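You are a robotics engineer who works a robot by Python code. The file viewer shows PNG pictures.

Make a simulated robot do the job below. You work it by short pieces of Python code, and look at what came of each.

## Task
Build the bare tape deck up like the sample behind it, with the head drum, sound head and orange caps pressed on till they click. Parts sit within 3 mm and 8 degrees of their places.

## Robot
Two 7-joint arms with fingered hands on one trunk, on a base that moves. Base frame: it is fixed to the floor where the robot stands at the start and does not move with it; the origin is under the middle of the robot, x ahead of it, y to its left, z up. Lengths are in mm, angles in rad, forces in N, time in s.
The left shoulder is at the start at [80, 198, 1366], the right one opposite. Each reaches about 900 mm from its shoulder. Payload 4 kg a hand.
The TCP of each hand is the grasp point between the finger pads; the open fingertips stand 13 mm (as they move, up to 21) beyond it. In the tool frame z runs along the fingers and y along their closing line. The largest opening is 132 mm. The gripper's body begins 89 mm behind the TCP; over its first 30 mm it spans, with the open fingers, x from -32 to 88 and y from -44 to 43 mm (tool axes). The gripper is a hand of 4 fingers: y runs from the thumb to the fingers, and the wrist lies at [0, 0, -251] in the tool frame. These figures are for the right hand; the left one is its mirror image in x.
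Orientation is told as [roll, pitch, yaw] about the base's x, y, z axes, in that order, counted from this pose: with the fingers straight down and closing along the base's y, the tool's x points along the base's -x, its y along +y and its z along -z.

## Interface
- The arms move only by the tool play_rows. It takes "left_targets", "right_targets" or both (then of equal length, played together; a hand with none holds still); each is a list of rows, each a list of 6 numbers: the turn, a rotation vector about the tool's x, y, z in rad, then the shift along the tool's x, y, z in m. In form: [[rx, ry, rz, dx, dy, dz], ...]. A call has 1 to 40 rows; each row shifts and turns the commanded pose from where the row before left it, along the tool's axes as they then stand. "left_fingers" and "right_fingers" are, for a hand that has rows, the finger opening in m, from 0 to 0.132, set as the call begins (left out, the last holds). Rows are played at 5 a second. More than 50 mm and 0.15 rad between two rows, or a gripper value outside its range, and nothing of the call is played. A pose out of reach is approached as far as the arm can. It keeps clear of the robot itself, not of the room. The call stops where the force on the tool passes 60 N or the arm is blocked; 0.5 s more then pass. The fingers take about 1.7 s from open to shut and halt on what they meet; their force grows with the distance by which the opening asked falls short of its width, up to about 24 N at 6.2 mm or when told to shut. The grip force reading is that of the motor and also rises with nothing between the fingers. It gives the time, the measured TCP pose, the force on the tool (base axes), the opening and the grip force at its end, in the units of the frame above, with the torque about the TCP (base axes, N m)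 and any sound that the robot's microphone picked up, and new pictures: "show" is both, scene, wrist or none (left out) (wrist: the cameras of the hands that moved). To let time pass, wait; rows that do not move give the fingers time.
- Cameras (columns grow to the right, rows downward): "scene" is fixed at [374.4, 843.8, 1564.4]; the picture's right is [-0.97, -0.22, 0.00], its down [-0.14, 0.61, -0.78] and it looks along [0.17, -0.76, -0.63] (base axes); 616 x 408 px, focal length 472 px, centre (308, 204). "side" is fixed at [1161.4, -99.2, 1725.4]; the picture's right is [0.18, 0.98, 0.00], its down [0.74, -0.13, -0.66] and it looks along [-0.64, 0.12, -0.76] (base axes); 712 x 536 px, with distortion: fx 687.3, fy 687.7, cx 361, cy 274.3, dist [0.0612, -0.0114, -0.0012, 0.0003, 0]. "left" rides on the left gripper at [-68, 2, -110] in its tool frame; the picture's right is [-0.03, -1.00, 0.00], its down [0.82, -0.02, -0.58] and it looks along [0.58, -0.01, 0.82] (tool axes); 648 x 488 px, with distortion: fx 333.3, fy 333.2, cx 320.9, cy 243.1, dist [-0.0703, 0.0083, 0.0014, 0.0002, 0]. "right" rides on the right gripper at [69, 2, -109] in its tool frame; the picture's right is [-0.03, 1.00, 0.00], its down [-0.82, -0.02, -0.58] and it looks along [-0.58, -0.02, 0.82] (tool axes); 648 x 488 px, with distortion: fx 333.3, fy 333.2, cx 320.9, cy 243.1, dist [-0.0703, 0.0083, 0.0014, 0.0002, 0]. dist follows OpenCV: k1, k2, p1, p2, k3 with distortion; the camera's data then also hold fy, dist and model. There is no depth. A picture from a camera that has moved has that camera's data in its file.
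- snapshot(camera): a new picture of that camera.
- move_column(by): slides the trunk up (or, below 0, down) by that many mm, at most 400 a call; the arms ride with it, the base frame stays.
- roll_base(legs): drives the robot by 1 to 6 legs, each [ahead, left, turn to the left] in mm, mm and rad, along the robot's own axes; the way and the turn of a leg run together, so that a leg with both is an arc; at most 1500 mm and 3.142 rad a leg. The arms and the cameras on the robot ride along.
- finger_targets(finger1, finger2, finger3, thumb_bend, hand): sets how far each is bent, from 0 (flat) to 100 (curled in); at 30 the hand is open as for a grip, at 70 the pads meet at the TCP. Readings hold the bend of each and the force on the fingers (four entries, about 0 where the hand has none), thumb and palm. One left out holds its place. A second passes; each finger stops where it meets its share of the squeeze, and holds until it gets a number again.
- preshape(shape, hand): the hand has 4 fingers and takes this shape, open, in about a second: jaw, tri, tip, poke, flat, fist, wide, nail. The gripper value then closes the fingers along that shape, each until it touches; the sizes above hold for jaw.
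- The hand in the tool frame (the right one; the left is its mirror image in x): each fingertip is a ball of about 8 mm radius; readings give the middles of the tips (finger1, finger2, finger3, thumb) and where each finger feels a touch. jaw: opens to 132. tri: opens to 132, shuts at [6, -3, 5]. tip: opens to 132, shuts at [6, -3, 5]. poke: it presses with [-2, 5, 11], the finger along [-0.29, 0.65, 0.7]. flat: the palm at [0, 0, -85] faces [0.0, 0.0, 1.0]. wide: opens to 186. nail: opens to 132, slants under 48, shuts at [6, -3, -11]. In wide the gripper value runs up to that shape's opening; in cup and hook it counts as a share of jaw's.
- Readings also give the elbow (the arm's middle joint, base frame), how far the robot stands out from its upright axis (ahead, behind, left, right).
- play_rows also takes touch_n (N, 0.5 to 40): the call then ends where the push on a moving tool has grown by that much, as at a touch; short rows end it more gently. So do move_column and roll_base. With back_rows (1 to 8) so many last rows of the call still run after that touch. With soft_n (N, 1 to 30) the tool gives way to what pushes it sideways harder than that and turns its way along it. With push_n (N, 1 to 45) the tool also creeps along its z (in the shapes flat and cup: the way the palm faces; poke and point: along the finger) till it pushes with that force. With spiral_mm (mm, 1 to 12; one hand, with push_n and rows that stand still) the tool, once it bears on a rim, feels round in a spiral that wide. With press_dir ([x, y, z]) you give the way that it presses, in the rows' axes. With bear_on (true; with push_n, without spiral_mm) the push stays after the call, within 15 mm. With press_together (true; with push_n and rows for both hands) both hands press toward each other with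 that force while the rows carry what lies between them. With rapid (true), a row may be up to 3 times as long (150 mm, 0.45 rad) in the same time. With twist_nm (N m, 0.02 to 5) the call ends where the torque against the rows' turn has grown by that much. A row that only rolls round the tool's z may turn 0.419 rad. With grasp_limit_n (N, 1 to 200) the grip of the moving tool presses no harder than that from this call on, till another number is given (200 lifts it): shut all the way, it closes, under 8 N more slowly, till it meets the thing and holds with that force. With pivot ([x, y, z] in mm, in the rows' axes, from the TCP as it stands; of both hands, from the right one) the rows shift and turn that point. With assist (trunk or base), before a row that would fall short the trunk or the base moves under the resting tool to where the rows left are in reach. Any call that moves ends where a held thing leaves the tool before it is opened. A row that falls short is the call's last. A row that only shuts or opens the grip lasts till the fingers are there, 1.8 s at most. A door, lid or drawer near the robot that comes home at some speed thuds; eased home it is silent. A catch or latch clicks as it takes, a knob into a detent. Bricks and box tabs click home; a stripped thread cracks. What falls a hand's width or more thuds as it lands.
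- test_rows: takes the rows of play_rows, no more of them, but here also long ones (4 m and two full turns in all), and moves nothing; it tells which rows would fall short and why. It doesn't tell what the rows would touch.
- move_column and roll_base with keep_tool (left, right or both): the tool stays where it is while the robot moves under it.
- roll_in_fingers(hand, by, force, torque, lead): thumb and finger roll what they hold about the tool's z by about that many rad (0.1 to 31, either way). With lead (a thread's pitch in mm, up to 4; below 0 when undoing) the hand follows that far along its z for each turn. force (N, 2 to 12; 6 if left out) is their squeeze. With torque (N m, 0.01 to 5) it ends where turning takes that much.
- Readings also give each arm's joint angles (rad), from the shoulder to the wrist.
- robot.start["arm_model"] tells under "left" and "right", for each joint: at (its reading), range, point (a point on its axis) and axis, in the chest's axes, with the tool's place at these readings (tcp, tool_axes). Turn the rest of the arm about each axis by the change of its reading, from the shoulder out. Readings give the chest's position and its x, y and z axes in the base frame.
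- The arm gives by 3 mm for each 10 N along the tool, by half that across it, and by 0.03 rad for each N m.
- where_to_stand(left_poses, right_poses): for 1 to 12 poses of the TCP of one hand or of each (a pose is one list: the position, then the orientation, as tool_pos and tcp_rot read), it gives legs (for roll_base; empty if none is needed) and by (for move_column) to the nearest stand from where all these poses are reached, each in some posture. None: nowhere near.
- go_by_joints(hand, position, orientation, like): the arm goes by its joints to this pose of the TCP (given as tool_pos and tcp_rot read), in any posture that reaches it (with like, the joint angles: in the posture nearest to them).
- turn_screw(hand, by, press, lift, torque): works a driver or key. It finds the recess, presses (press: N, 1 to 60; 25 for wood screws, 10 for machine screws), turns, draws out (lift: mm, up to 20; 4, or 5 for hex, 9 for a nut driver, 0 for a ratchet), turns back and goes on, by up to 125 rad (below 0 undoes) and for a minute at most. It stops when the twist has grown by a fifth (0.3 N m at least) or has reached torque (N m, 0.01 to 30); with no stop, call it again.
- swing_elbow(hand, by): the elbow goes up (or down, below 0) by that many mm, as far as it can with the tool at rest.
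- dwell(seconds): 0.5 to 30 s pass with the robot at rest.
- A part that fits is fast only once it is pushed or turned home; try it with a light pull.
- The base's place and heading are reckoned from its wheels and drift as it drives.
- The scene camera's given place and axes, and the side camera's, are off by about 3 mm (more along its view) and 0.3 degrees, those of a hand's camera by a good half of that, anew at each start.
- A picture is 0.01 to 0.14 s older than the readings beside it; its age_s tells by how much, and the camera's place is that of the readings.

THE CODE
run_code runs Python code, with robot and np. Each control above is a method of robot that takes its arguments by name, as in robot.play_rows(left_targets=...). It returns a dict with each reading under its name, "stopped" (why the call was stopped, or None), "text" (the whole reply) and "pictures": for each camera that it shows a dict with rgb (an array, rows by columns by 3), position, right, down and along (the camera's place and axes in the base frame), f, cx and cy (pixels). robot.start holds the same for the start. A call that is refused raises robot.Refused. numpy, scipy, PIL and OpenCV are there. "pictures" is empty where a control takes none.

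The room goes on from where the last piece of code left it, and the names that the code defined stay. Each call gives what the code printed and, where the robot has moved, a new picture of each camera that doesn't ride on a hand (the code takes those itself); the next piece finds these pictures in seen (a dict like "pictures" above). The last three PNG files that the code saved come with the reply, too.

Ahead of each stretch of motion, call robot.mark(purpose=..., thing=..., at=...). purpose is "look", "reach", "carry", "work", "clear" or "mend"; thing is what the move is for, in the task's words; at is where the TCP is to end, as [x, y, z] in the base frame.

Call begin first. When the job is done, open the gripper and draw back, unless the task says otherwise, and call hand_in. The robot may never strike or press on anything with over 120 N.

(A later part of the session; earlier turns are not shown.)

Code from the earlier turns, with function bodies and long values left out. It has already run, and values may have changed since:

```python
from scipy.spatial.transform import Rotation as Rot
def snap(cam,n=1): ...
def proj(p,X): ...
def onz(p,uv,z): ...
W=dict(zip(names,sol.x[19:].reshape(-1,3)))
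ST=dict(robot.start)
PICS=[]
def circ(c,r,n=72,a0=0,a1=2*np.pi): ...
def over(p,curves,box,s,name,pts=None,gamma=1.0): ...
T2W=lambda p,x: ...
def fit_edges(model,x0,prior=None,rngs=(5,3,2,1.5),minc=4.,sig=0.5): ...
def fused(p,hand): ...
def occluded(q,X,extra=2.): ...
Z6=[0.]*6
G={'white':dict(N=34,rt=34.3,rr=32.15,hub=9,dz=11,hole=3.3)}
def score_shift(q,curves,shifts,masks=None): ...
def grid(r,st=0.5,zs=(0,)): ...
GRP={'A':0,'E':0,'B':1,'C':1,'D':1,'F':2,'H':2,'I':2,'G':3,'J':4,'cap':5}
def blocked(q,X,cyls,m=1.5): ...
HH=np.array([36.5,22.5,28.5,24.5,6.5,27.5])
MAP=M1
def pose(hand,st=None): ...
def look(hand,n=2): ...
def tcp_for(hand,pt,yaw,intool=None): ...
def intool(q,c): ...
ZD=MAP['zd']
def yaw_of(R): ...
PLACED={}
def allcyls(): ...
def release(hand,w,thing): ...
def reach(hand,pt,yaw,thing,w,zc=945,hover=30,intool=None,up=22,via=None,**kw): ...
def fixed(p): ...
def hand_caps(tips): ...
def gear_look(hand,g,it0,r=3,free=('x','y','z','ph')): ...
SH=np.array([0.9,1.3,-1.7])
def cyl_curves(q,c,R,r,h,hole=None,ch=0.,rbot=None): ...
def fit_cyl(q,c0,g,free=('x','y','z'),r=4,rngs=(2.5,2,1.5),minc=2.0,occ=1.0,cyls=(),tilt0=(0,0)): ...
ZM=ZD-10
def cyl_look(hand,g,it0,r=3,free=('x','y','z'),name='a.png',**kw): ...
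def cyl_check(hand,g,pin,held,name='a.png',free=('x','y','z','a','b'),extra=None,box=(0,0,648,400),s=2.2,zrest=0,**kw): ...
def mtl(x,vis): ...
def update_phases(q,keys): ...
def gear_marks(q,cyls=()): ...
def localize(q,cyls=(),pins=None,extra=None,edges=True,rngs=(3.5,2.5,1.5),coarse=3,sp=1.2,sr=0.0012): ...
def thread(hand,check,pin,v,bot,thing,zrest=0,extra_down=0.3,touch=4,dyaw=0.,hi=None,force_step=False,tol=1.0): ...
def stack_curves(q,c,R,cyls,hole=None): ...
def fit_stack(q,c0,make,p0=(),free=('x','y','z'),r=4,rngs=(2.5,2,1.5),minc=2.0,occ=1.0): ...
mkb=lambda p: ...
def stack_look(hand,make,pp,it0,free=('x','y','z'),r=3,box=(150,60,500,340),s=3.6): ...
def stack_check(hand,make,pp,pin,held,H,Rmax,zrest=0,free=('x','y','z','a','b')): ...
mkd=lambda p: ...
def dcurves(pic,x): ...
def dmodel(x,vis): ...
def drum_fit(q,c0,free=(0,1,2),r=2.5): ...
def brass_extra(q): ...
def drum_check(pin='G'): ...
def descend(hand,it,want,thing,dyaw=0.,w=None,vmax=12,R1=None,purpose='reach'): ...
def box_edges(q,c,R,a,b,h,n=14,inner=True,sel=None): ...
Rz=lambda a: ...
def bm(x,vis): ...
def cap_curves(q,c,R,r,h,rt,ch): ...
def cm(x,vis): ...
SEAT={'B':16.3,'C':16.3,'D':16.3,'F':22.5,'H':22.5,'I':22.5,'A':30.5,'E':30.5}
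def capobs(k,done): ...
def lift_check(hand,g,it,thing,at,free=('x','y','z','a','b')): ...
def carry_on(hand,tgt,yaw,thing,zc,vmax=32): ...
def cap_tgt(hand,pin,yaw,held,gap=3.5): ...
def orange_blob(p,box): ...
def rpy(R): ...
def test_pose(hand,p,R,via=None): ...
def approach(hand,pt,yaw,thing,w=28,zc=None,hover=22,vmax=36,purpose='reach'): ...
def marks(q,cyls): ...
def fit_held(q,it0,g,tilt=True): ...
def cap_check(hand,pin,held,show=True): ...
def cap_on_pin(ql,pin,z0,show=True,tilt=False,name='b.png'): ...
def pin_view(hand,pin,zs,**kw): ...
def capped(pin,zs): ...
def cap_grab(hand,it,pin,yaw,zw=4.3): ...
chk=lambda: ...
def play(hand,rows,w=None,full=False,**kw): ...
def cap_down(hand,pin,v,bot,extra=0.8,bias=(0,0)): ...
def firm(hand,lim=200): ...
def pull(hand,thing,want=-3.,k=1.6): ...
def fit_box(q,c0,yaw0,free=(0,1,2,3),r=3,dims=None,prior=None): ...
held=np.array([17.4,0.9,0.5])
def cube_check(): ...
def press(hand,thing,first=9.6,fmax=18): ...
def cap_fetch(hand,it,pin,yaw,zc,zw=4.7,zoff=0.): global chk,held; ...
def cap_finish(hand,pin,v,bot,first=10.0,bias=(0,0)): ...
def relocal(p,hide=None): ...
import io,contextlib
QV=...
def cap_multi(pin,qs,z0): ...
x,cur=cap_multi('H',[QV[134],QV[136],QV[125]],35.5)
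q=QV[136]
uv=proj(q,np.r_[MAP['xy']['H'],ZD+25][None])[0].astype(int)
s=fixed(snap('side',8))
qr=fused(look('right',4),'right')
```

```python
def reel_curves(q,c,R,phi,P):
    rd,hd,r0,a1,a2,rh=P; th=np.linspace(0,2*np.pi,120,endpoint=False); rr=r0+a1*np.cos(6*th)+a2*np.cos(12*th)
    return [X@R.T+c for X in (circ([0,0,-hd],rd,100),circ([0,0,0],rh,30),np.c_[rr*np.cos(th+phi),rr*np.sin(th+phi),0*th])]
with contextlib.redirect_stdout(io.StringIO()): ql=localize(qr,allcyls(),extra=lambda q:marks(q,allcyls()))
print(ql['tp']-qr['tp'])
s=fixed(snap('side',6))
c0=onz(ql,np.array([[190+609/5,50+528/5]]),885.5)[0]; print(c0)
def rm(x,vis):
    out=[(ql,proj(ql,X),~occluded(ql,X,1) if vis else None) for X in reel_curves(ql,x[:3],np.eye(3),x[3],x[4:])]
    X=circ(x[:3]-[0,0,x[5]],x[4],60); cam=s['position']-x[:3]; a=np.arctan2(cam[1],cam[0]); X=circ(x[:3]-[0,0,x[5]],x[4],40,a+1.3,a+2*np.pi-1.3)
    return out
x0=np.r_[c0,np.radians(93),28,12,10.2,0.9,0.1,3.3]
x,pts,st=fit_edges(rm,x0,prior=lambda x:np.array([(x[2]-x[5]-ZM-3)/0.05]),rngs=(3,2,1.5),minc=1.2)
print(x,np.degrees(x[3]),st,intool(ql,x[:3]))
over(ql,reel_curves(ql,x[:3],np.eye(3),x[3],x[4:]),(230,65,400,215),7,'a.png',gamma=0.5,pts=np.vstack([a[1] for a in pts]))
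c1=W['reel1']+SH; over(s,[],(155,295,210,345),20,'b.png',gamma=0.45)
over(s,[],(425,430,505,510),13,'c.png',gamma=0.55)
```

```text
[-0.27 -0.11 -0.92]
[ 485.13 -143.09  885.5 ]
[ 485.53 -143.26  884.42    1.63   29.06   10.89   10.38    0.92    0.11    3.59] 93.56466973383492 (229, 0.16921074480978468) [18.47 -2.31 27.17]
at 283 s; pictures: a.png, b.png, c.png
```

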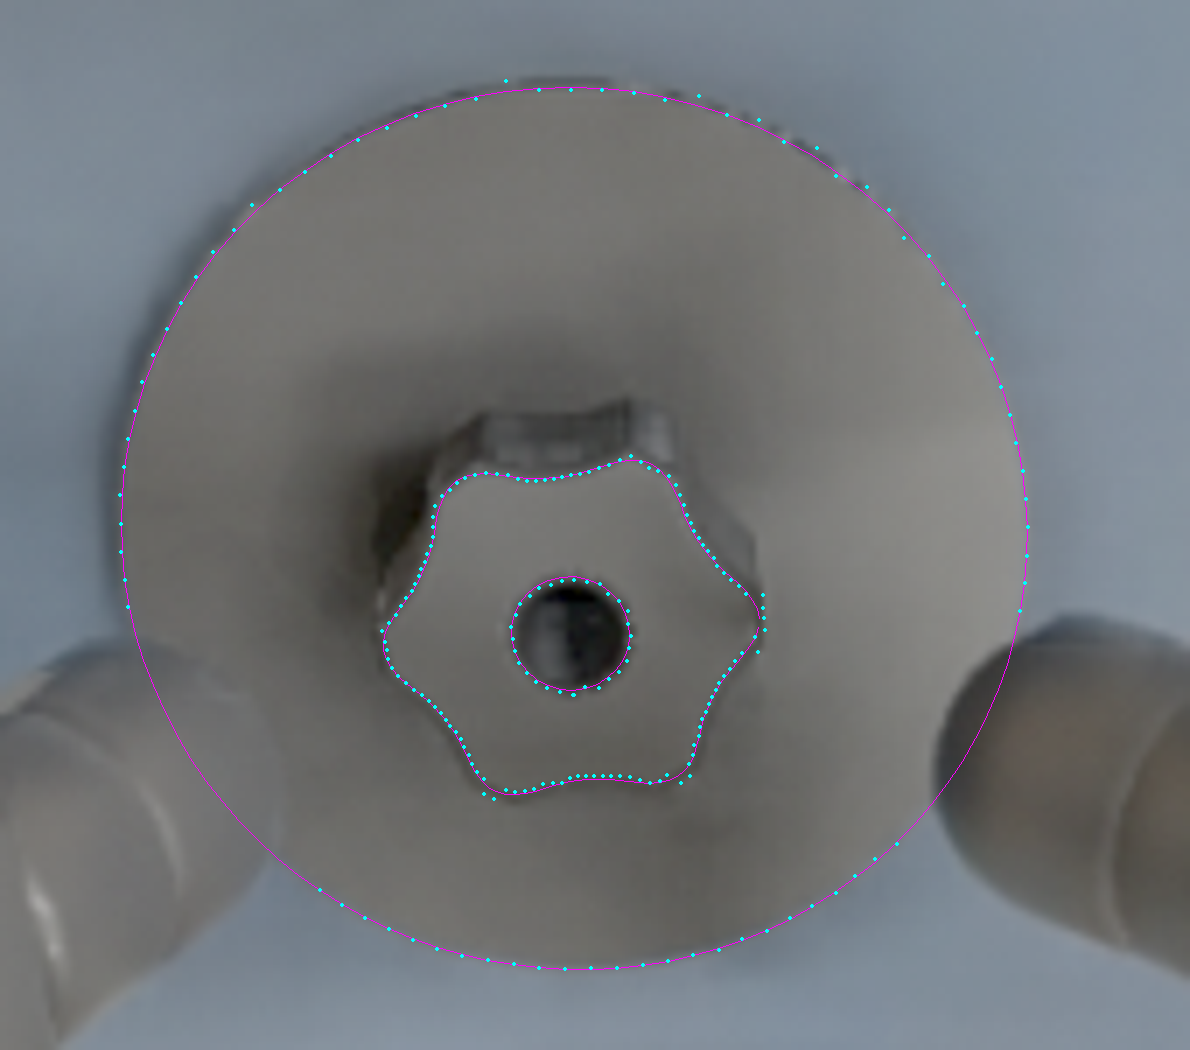

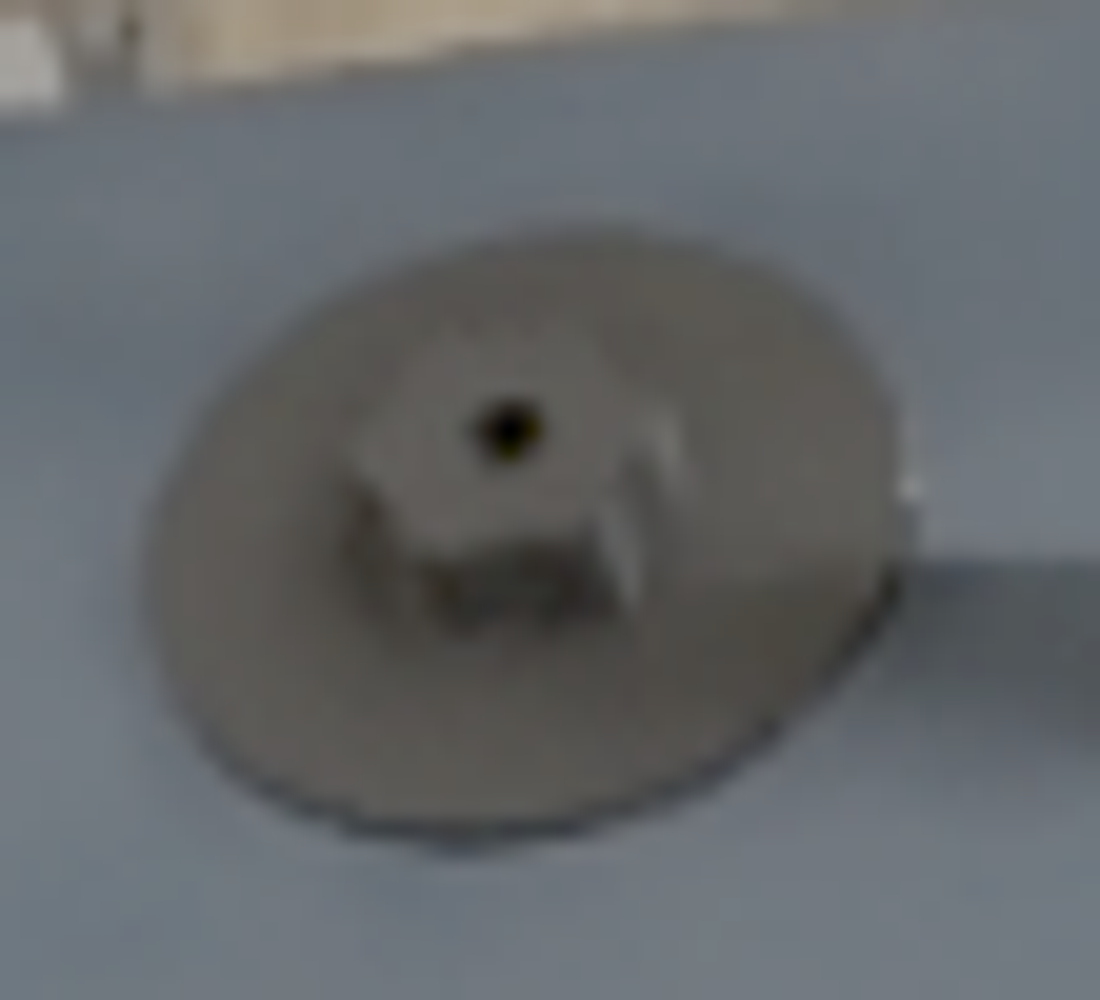

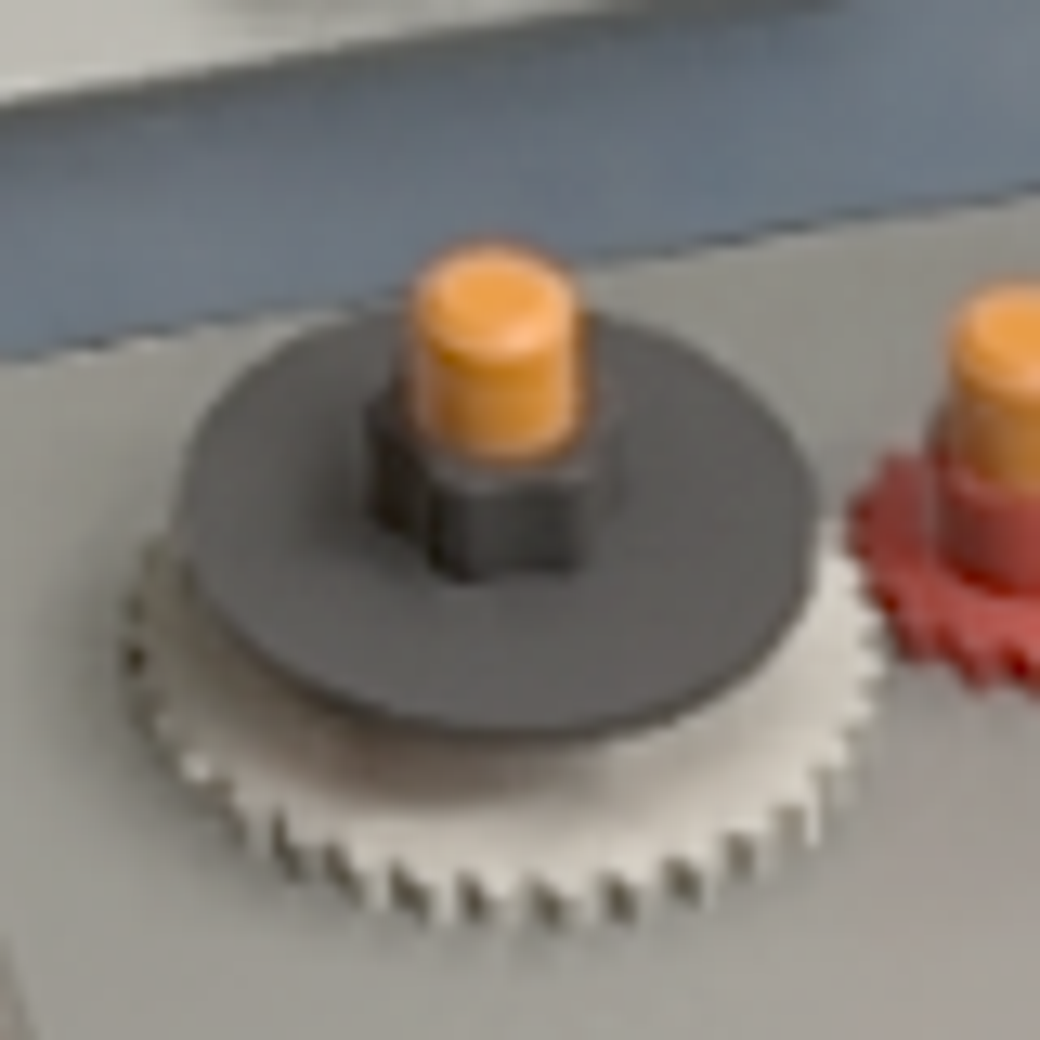

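```python
RP=np.array([29.03,10.9,10.37,0.92,0.11,3.5]); RH=14.0
def fit_reel(q,c0,phi0,free=(0,1,2,3),r=3):
    v0=np.array([*c0,phi0,0,0],float)
    cur=lambda v:reel_curves(q,v[:3],Rot.from_rotvec([v[4],v[5],0]).as_matrix(),v[3],RP)
    if r:
        C=cur(v0); sh=grid(r); v0[:3]+=sh[score_shift(q,C[:2],sh,[~occluded(q,X,0) for X in C[:2]]).argmax()]
    def m(x,vis):
        v=v0.copy(); v[list(free)]=x; C=cur(v)
        return [(q,proj(q,X),(~occluded(q,X,1.0)&(~blocked(q,X,[(v[:2],11,v[2]-10,v[2])]) if i==0 else True)) if vis else None) for i,X in enumerate(C)]
    x,pts,st=fit_edges(m,v0[list(free)],rngs=(3,2,1.5),minc=1.2)
    v=v0.copy(); v[list(free)]=x
    return v,cur(v),np.vstack([a[1] for a in pts]),st
def reel_look(hand,it0,phi0,free=(0,1,2,3),r=3):
    q=fused(look(hand,3),hand); v,cs,pts,st=fit_reel(q,T2W(q,it0),phi0,free,r); it=intool(q,v)
    print(st,'in tool',it,'lobes %.1f'%np.degrees(v[3]),'hand %.1f'%np.degrees(yaw_of(q['tR'])),'tilt',v[4:]*57.3)
    over(q,cs,(190,70,450,290),5,'a.png',gamma=0.55,pts=pts); return q,v,it
q,v,it=reel_look('right',[18.5,-2.2,27.2],np.radians(93.6))
phi=v[3]; dy=phi-np.radians(120)
descend('right',it,[18,-0.2,4.5],'reel table',dyaw=dy,w=27,vmax=8)
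q,v,it=reel_look('right',[18,-0.2,4.5],phi)
```

```text
(229, 0.1726593076034672) in tool [18.56 -2.29 26.94] lobes 93.7 hand -0.0 tilt [0. 0.]
right pos [502.5, -152.5, 890.4] rot [0.003, 0.002, -0.463] F [0.3, -0.4, -0.2] w 26.7 gf 0.1 stopped: None
  >> right joints allow a turn about the tool's z of: [2.094, -4.538]
  cmd [ 501.36 -152.34  890.11] reading-cmd [ 1.14 -0.16  0.29]
(224, 0.198569722230083) in tool [18.73  0.63  4.42] lobes 93.5 hand -26.6 tilt [0. 0.]
at 285 s; pictures: scene, side, a.png
```

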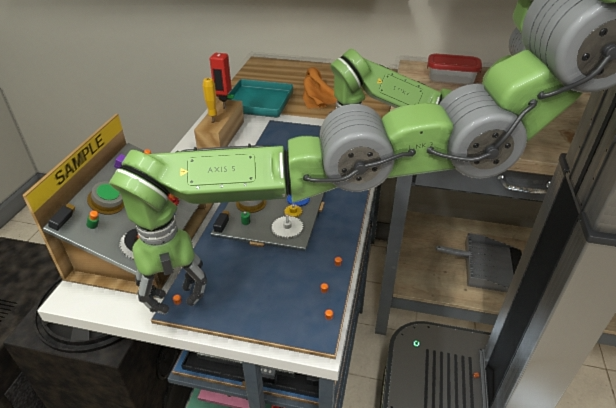

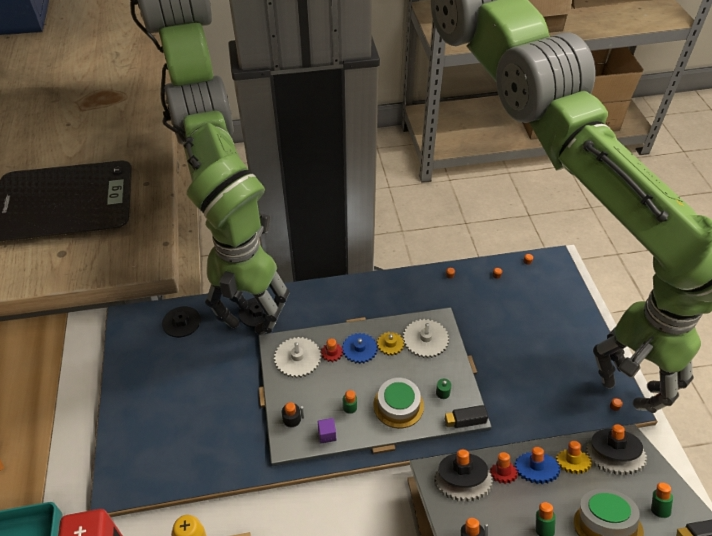

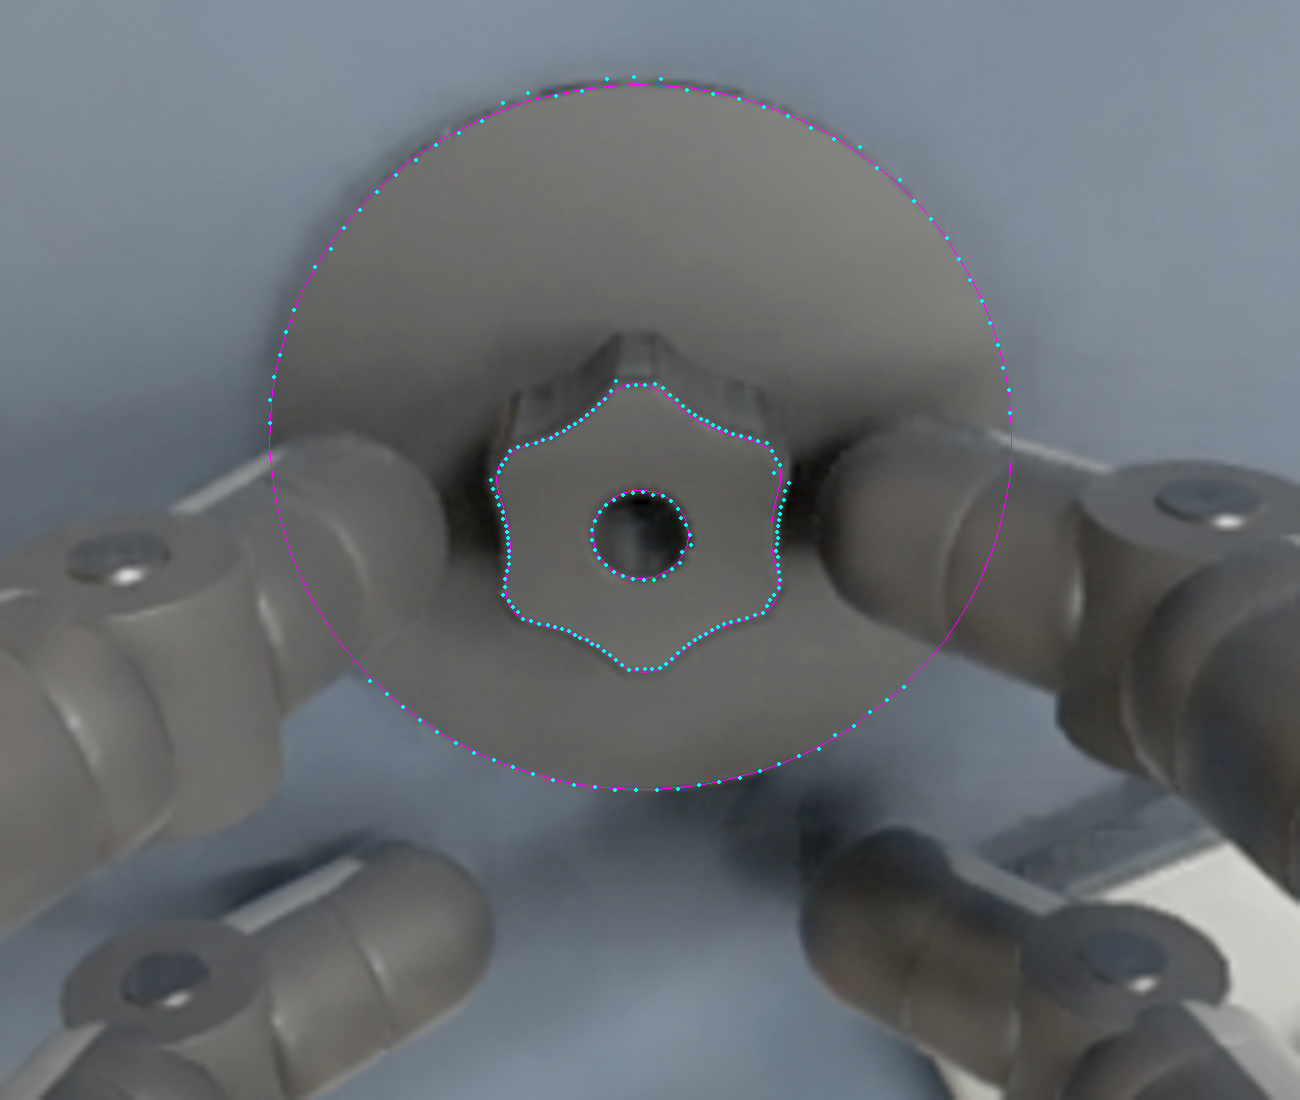

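```python
def reel_grab(it,phi,pin):
    play('right',[[0,0,0,(it[0]-17.9)*0.8/1000,(it[1]+0.2)*0.6/1000,(it[2]-3.9)*0.8/1000]])
    r=play('right',[Z6]*5,w=0,grasp_limit_n=10); ff=ST['right_finger forces']; print(ST['right_fingertips'],ff,r.get('right_touch'))
    q,v,it=reel_look('right',[18,0,3.9],phi,r=2)
    if min(ff[0],ff[4])<5 or max(r['right_touch'][0][2],r['right_touch'][3][2])>9: print('poor grip'); return None
    robot.mark(purpose='carry',thing='reel table',at=list(tcp_for('right',np.r_[MAP['xy'][pin],ZD+55],np.radians(-30),it)))
    r=play('right',[[0,0,0,0,0,-0.004],[0,0,0,0,0,-0.008]]); print(ST['right_finger forces'],r.get('right_touch'))
    q,v,it2=reel_look('right',it,v[3],free=(0,1,2,3,4,5),r=1.5); print('moved',it2-it)
    return q,v,it2
res=reel_grab(it,phi,'A')
if res: q,v,it=res
```

```text
right pos [501.9, -153.1, 889.2] rot [0.003, 0.002, -0.463] F [-0.4, 0.2, 0.8] w 27.2 gf 0.0 stopped: None
  >> right joints allow a turn about the tool's z of: [2.094, -4.538]
  cmd [ 500.99 -151.6   889.69] reading-cmd [ 0.91 -1.5  -0.49]
right pos [501.8, -153.2, 889.1] rot [0.003, 0.002, -0.463] F [0.3, 0.7, -0.3] w 11.8 gf 10.0 stopped: None
  >> right joints allow a turn about the tool's z of: [2.094, -4.538]
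  cmd [ 500.99 -151.6   889.69] reading-cmd [ 0.81 -1.6  -0.59]
[[17.8, 14.9, 5.2], [-18.6, 6.3, 4.5], [-18.1, -4.7, 3.9], [18.1, -15.5, 5.1]] [8.5, 0.0, 0.0, 0.1, 8.3, 0.1] [[16.8, 9.4, 4.7], None, None, [19.5, -12.1, 5.3]]
(180, 0.16994745494865934) in tool [17.83 -0.22  3.49] lobes 88.0 hand -26.5 tilt [0. 0.]
right pos [500.5, -151.4, 901.6] rot [0.005, 0.002, -0.462] F [0.0, -0.3, -0.1] w 10.4 gf 9.7 stopped: None
  >> right joints allow a turn about the tool's z of: [2.094, -4.363]
  cmd [ 500.99 -151.6   901.69] reading-cmd [-0.49  0.2  -0.09]
[9.0, 0.1, 0.0, 0.0, 8.8, 0.0] [[18.0, 9.8, 5.7], None, None, [18.5, -11.3, 5.1]]
(177, 0.13292783711114378) in tool [17.93 -0.08  3.79] lobes 87.5 hand -26.5 tilt [-0.07 -0.08]
moved [0.1  0.14 0.3 ]
at 288 s; pictures: scene, side, a.png
```

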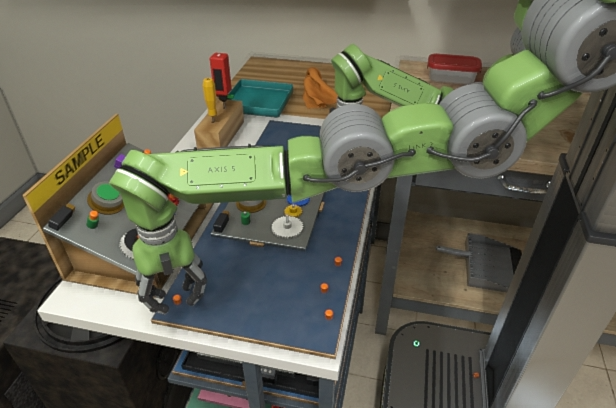

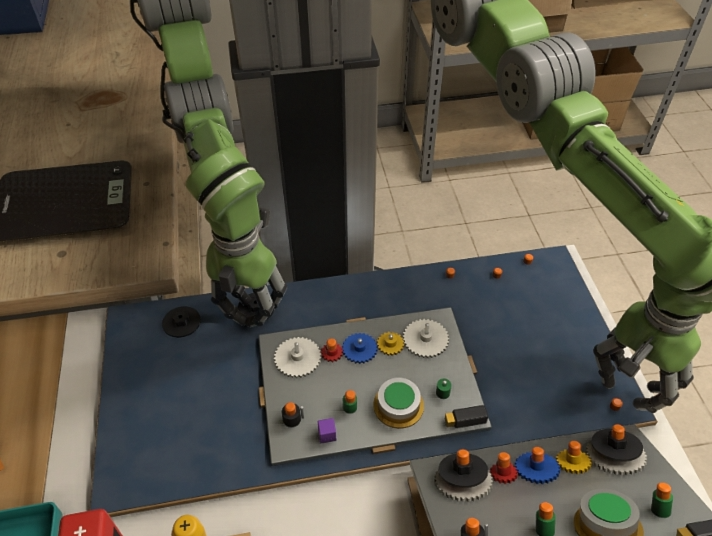

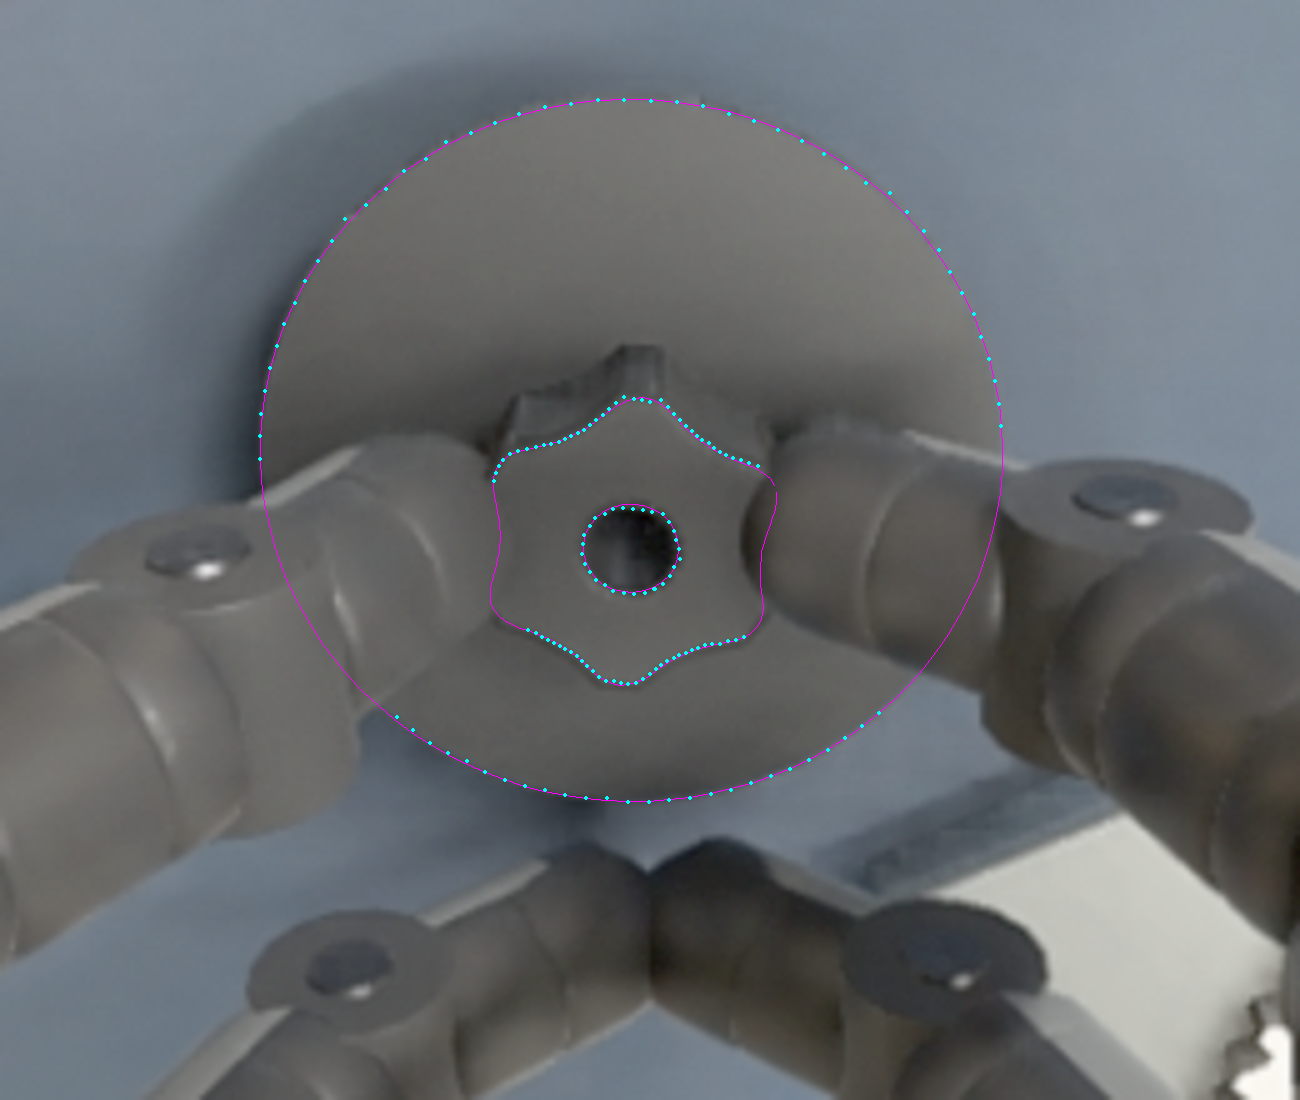

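```python
def reel_check(pin):
    qa=fused(look('right',3),'right'); c=T2W(qa,held); cy=[(c,12,c[2]-11,c[2]),(c,30,c[2]-14,c[2]-11)]+allcyls()
    ql=localize(qa,cy,extra=lambda q:marks(q,cy))
    v,cs,pts,st=fit_reel(ql,T2W(ql,held),np.pi/2,free=(0,1,2,3,4,5),r=1.5)
    bot=v[:3]+Rot.from_rotvec([v[4],v[5],0]).apply([0,0,-RH])
    print('reel',v[:3],'lobes,tilt deg',v[3:6]*57.3,st,'in tool',intool(ql,v),'tool-cmd',ql['tp']-pose('right')[0])
    print('pin - bore(bottom)',MAP['xy'][pin]-bot[:2],'(top)',MAP['xy'][pin]-v[:2],'gap to pin top %.2f'%(bot[2]-ZD-HH[GRP[pin]]),'to rest %.2f'%(bot[2]-ZD-16))
    over(ql,ql['cs']+cs,(0,0,648,400),2.2,'a.png',pts=np.vstack([ql['pts'],pts]))
    return ql,v,bot
held=it.copy(); yR=yaw_of(pose('right')[1])+np.pi/2-v[3]; print(np.degrees(yR))
tgt=tcp_for('right',np.r_[MAP['xy']['A'],ZD+37+3.5+RH]-np.array([0.5,-0.3,-0.5]),yR,held)
r=carry_on('right',tgt,yR,'reel table',zc=tgt[2]+4,vmax=20)
chk=lambda:reel_check('A')
if not r['stopped']: ql,v,bot=chk()
```

```text
-23.8807615821965
right pos [604.6, -98.5, 937.3] rot [0.0, -0.003, -0.422] F [-0.5, -1.2, 0.3] w 10.4 gf 10.2 stopped: None
  >> right joints allow a turn about the tool's z of: [2.094, -4.538]
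  cmd [604.27 -97.92 939.33] reading-cmd [ 0.33 -0.58 -2.03]
loc [-0.38  0.62 -0.6 ] [ 0.42 -2.07 -0.18] (528, 0.22367046585184105) {'A': [-0.32, -0.23, 0.04], 'B': [0.13, 0.17, 0.23], 'Bc': [0.03, 0.09, 0.0], 'C': [0.06, -0.19, -0.03], 'D': [0.18, 0.03, 0.06], 'Gd': [-0.31, -0.3, 0.0], 'Ic': [0.04, 0.11, 0.0], 'Ir': [0.08, 0.14, 0.01]}
reel [587.7  -90.7  933.99] lobes,tilt deg [89.4  -0.13 -0.19] (181, 0.18637685030813372) in tool [18.2  -0.05  3.39] tool-cmd [ 0.03 -0.19 -1.88]
pin - bore(bottom) [ 0.61 -0.3 ] (top) [ 0.65 -0.33] gap to pin top 2.25 to rest 23.45
at 290 s; pictures: scene, side, a.png
```

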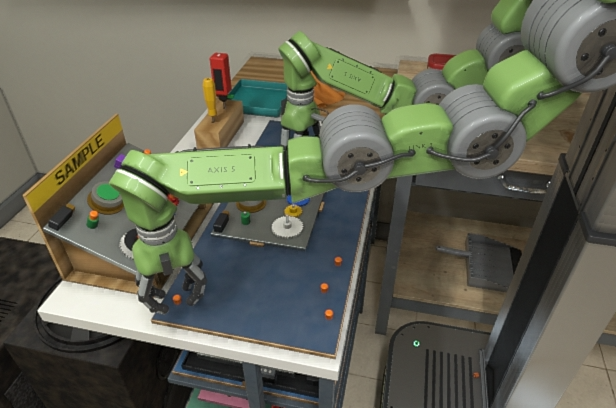

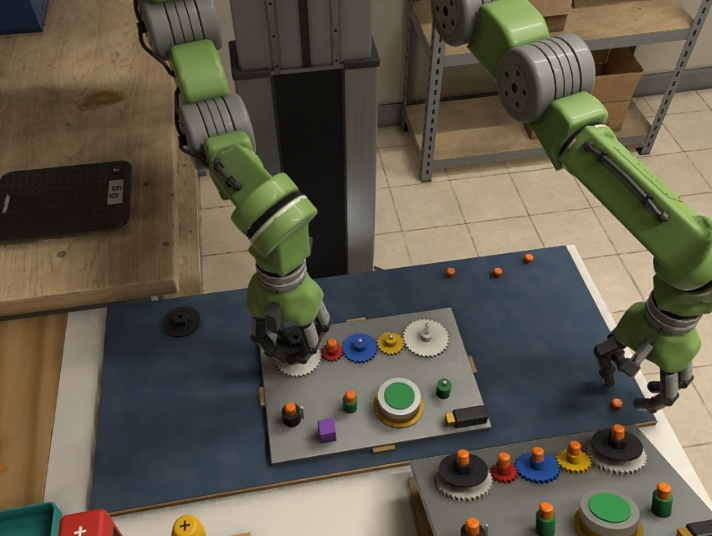

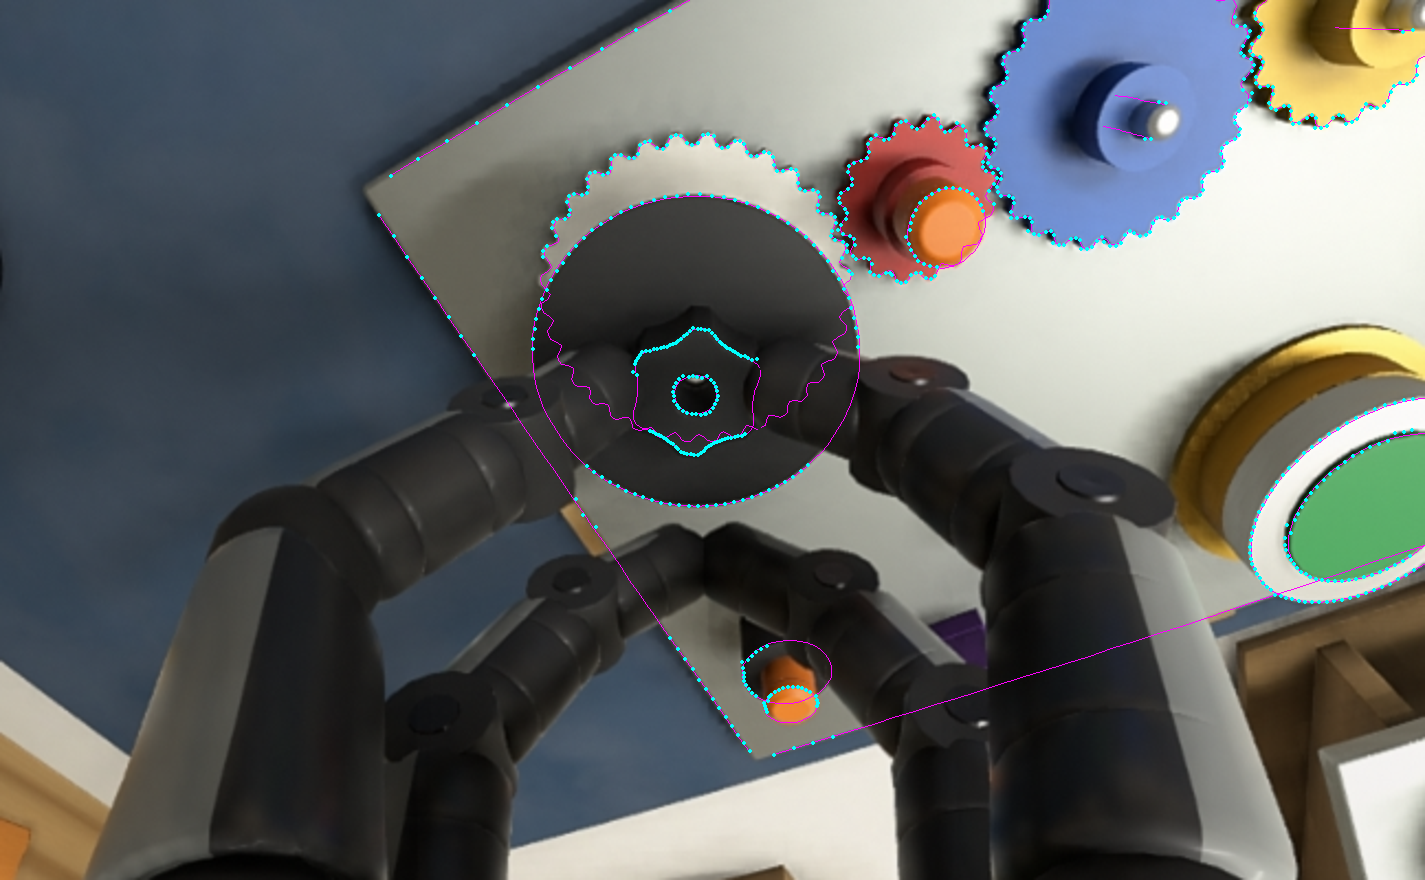

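```python
ql,v,bot=thread('right',chk,'A',v,bot,'reel table',zrest=16,extra_down=1.0)
```

```text
right pos [603.7, -98.6, 916.0] rot [0.002, -0.003, -0.422] F [0.6, 0.5, 0.9] w 10.2 gf 10.2 stopped: None
  >> right joints allow a turn about the tool's z of: [1.92, -4.538]
  cmd [604.71 -98.13 914.88] reading-cmd [-1.01 -0.47  1.12]
[10.6, 0.0, 0.0, 0.0, 9.0, 0.1]
loc [ 0.23 -0.   -1.56] [-0.02 -2.41 -0.42] (501, 0.2490595809407338) {'A': [-0.37, -0.27, -0.02], 'B': [0.11, 0.18, 0.01], 'Bc': [0.01, 0.11, 0.0], 'C': [0.07, -0.2, 0.02], 'D': [0.11, -0.02, 0.27], 'Gd': [-0.26, -0.32, -0.0], 'Ic': [-0.02, 0.08, 0.0], 'Ir': [0.22, 0.17, 0.27]}
reel [588.06 -90.52 911.11] lobes,tilt deg [89.25 -1.09  0.15] (185, 0.22534183162866564) in tool [18.22  0.27  3.42] tool-cmd [-0.16 -0.1  -0.26]
pin - bore(bottom) [ 0.33 -0.25] (top) [ 0.29 -0.51] gap to pin top -20.62 to rest 0.58
at 293 s; pictures: scene, side, a.png
```

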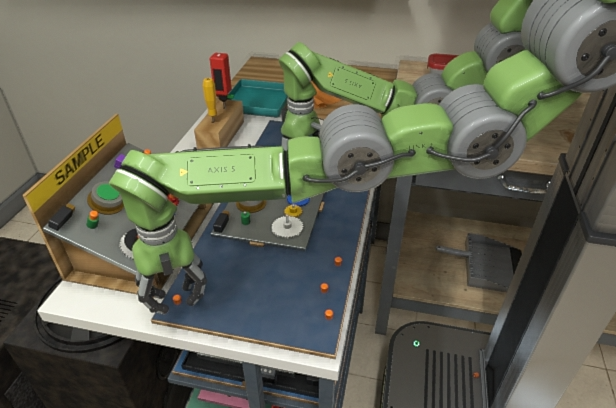

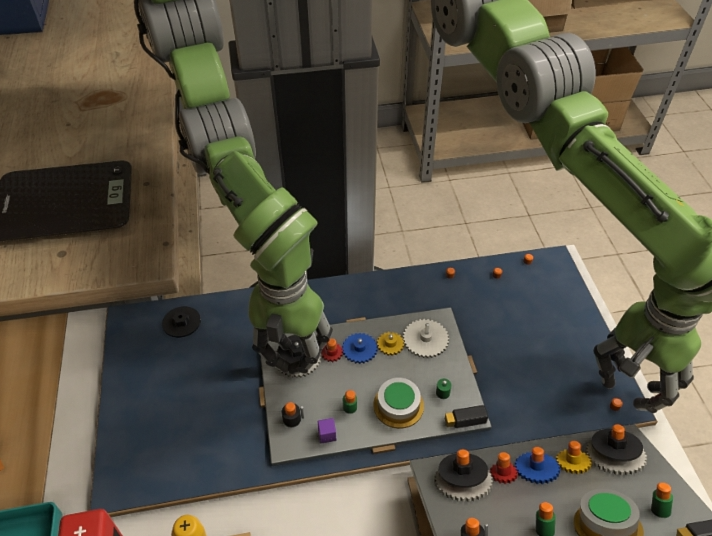

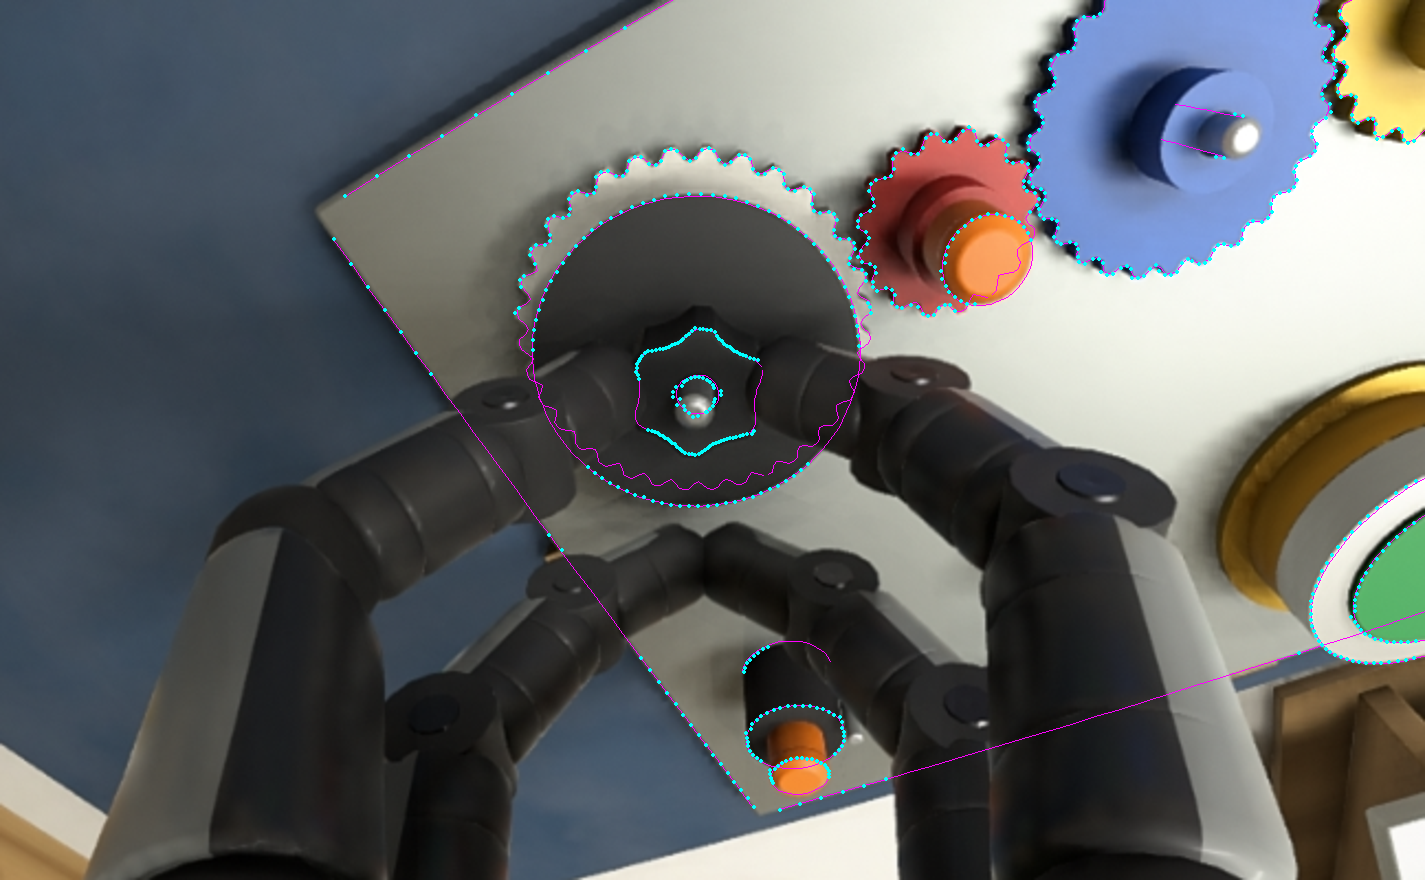

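```python
PLACED['kA']=[(MAP['xy']['A'],29,ZD+16,ZD+19.2),(MAP['xy']['A'],11.4,ZD+19.2,ZD+30.2)]
release('right',26,'reel table')
reach('right',W['reel1']+SH-[0,0,1.5],np.radians(-27),'reel table',w=28,zc=944,hover=22,up=18)
q=fused(look('right'),'right')
qr,vr,itr=reel_look('right',intool(q,W['reel1']+SH-[0,0,1.8]),np.radians(90),r=4)
q,v,it=cyl_look('left',G['cap'],[-19.6,-1.2,30.4],r=3,name='b.png')
```

```text
right pos [604.7, -98.4, 915.5] rot [0.0, -0.003, -0.422] F [-1.5, -1.9, -0.1] w 30.7 gf 10.1 stopped: None
  >> right joints allow a turn about the tool's z of: [1.92, -4.538]
  cmd [604.71 -98.13 914.88] reading-cmd [-0.01 -0.27  0.62]
right pos [499.2, -266.7, 909.2] rot [0.007, 0.001, -0.47] F [0.4, -0.2, -0.5] w 27.7 gf 0.1 stopped: None
  >> right joints allow a turn about the tool's z of: [2.443, -2.618]
  cmd [ 500.35 -266.03  909.39] reading-cmd [-1.15 -0.67 -0.19]
(223, 0.2823209859968348) in tool [18.36 -0.79 21.52] lobes 90.4 hand -26.9 tilt [0. 0.]
(94, 0.07576936495333997) in tool [-19.75  -0.88  30.58] tilt [0. 0.] r,h,hole [ 7.03 11.5   0.  ]
at 297 s; pictures: scene, side, a.png, b.png
```

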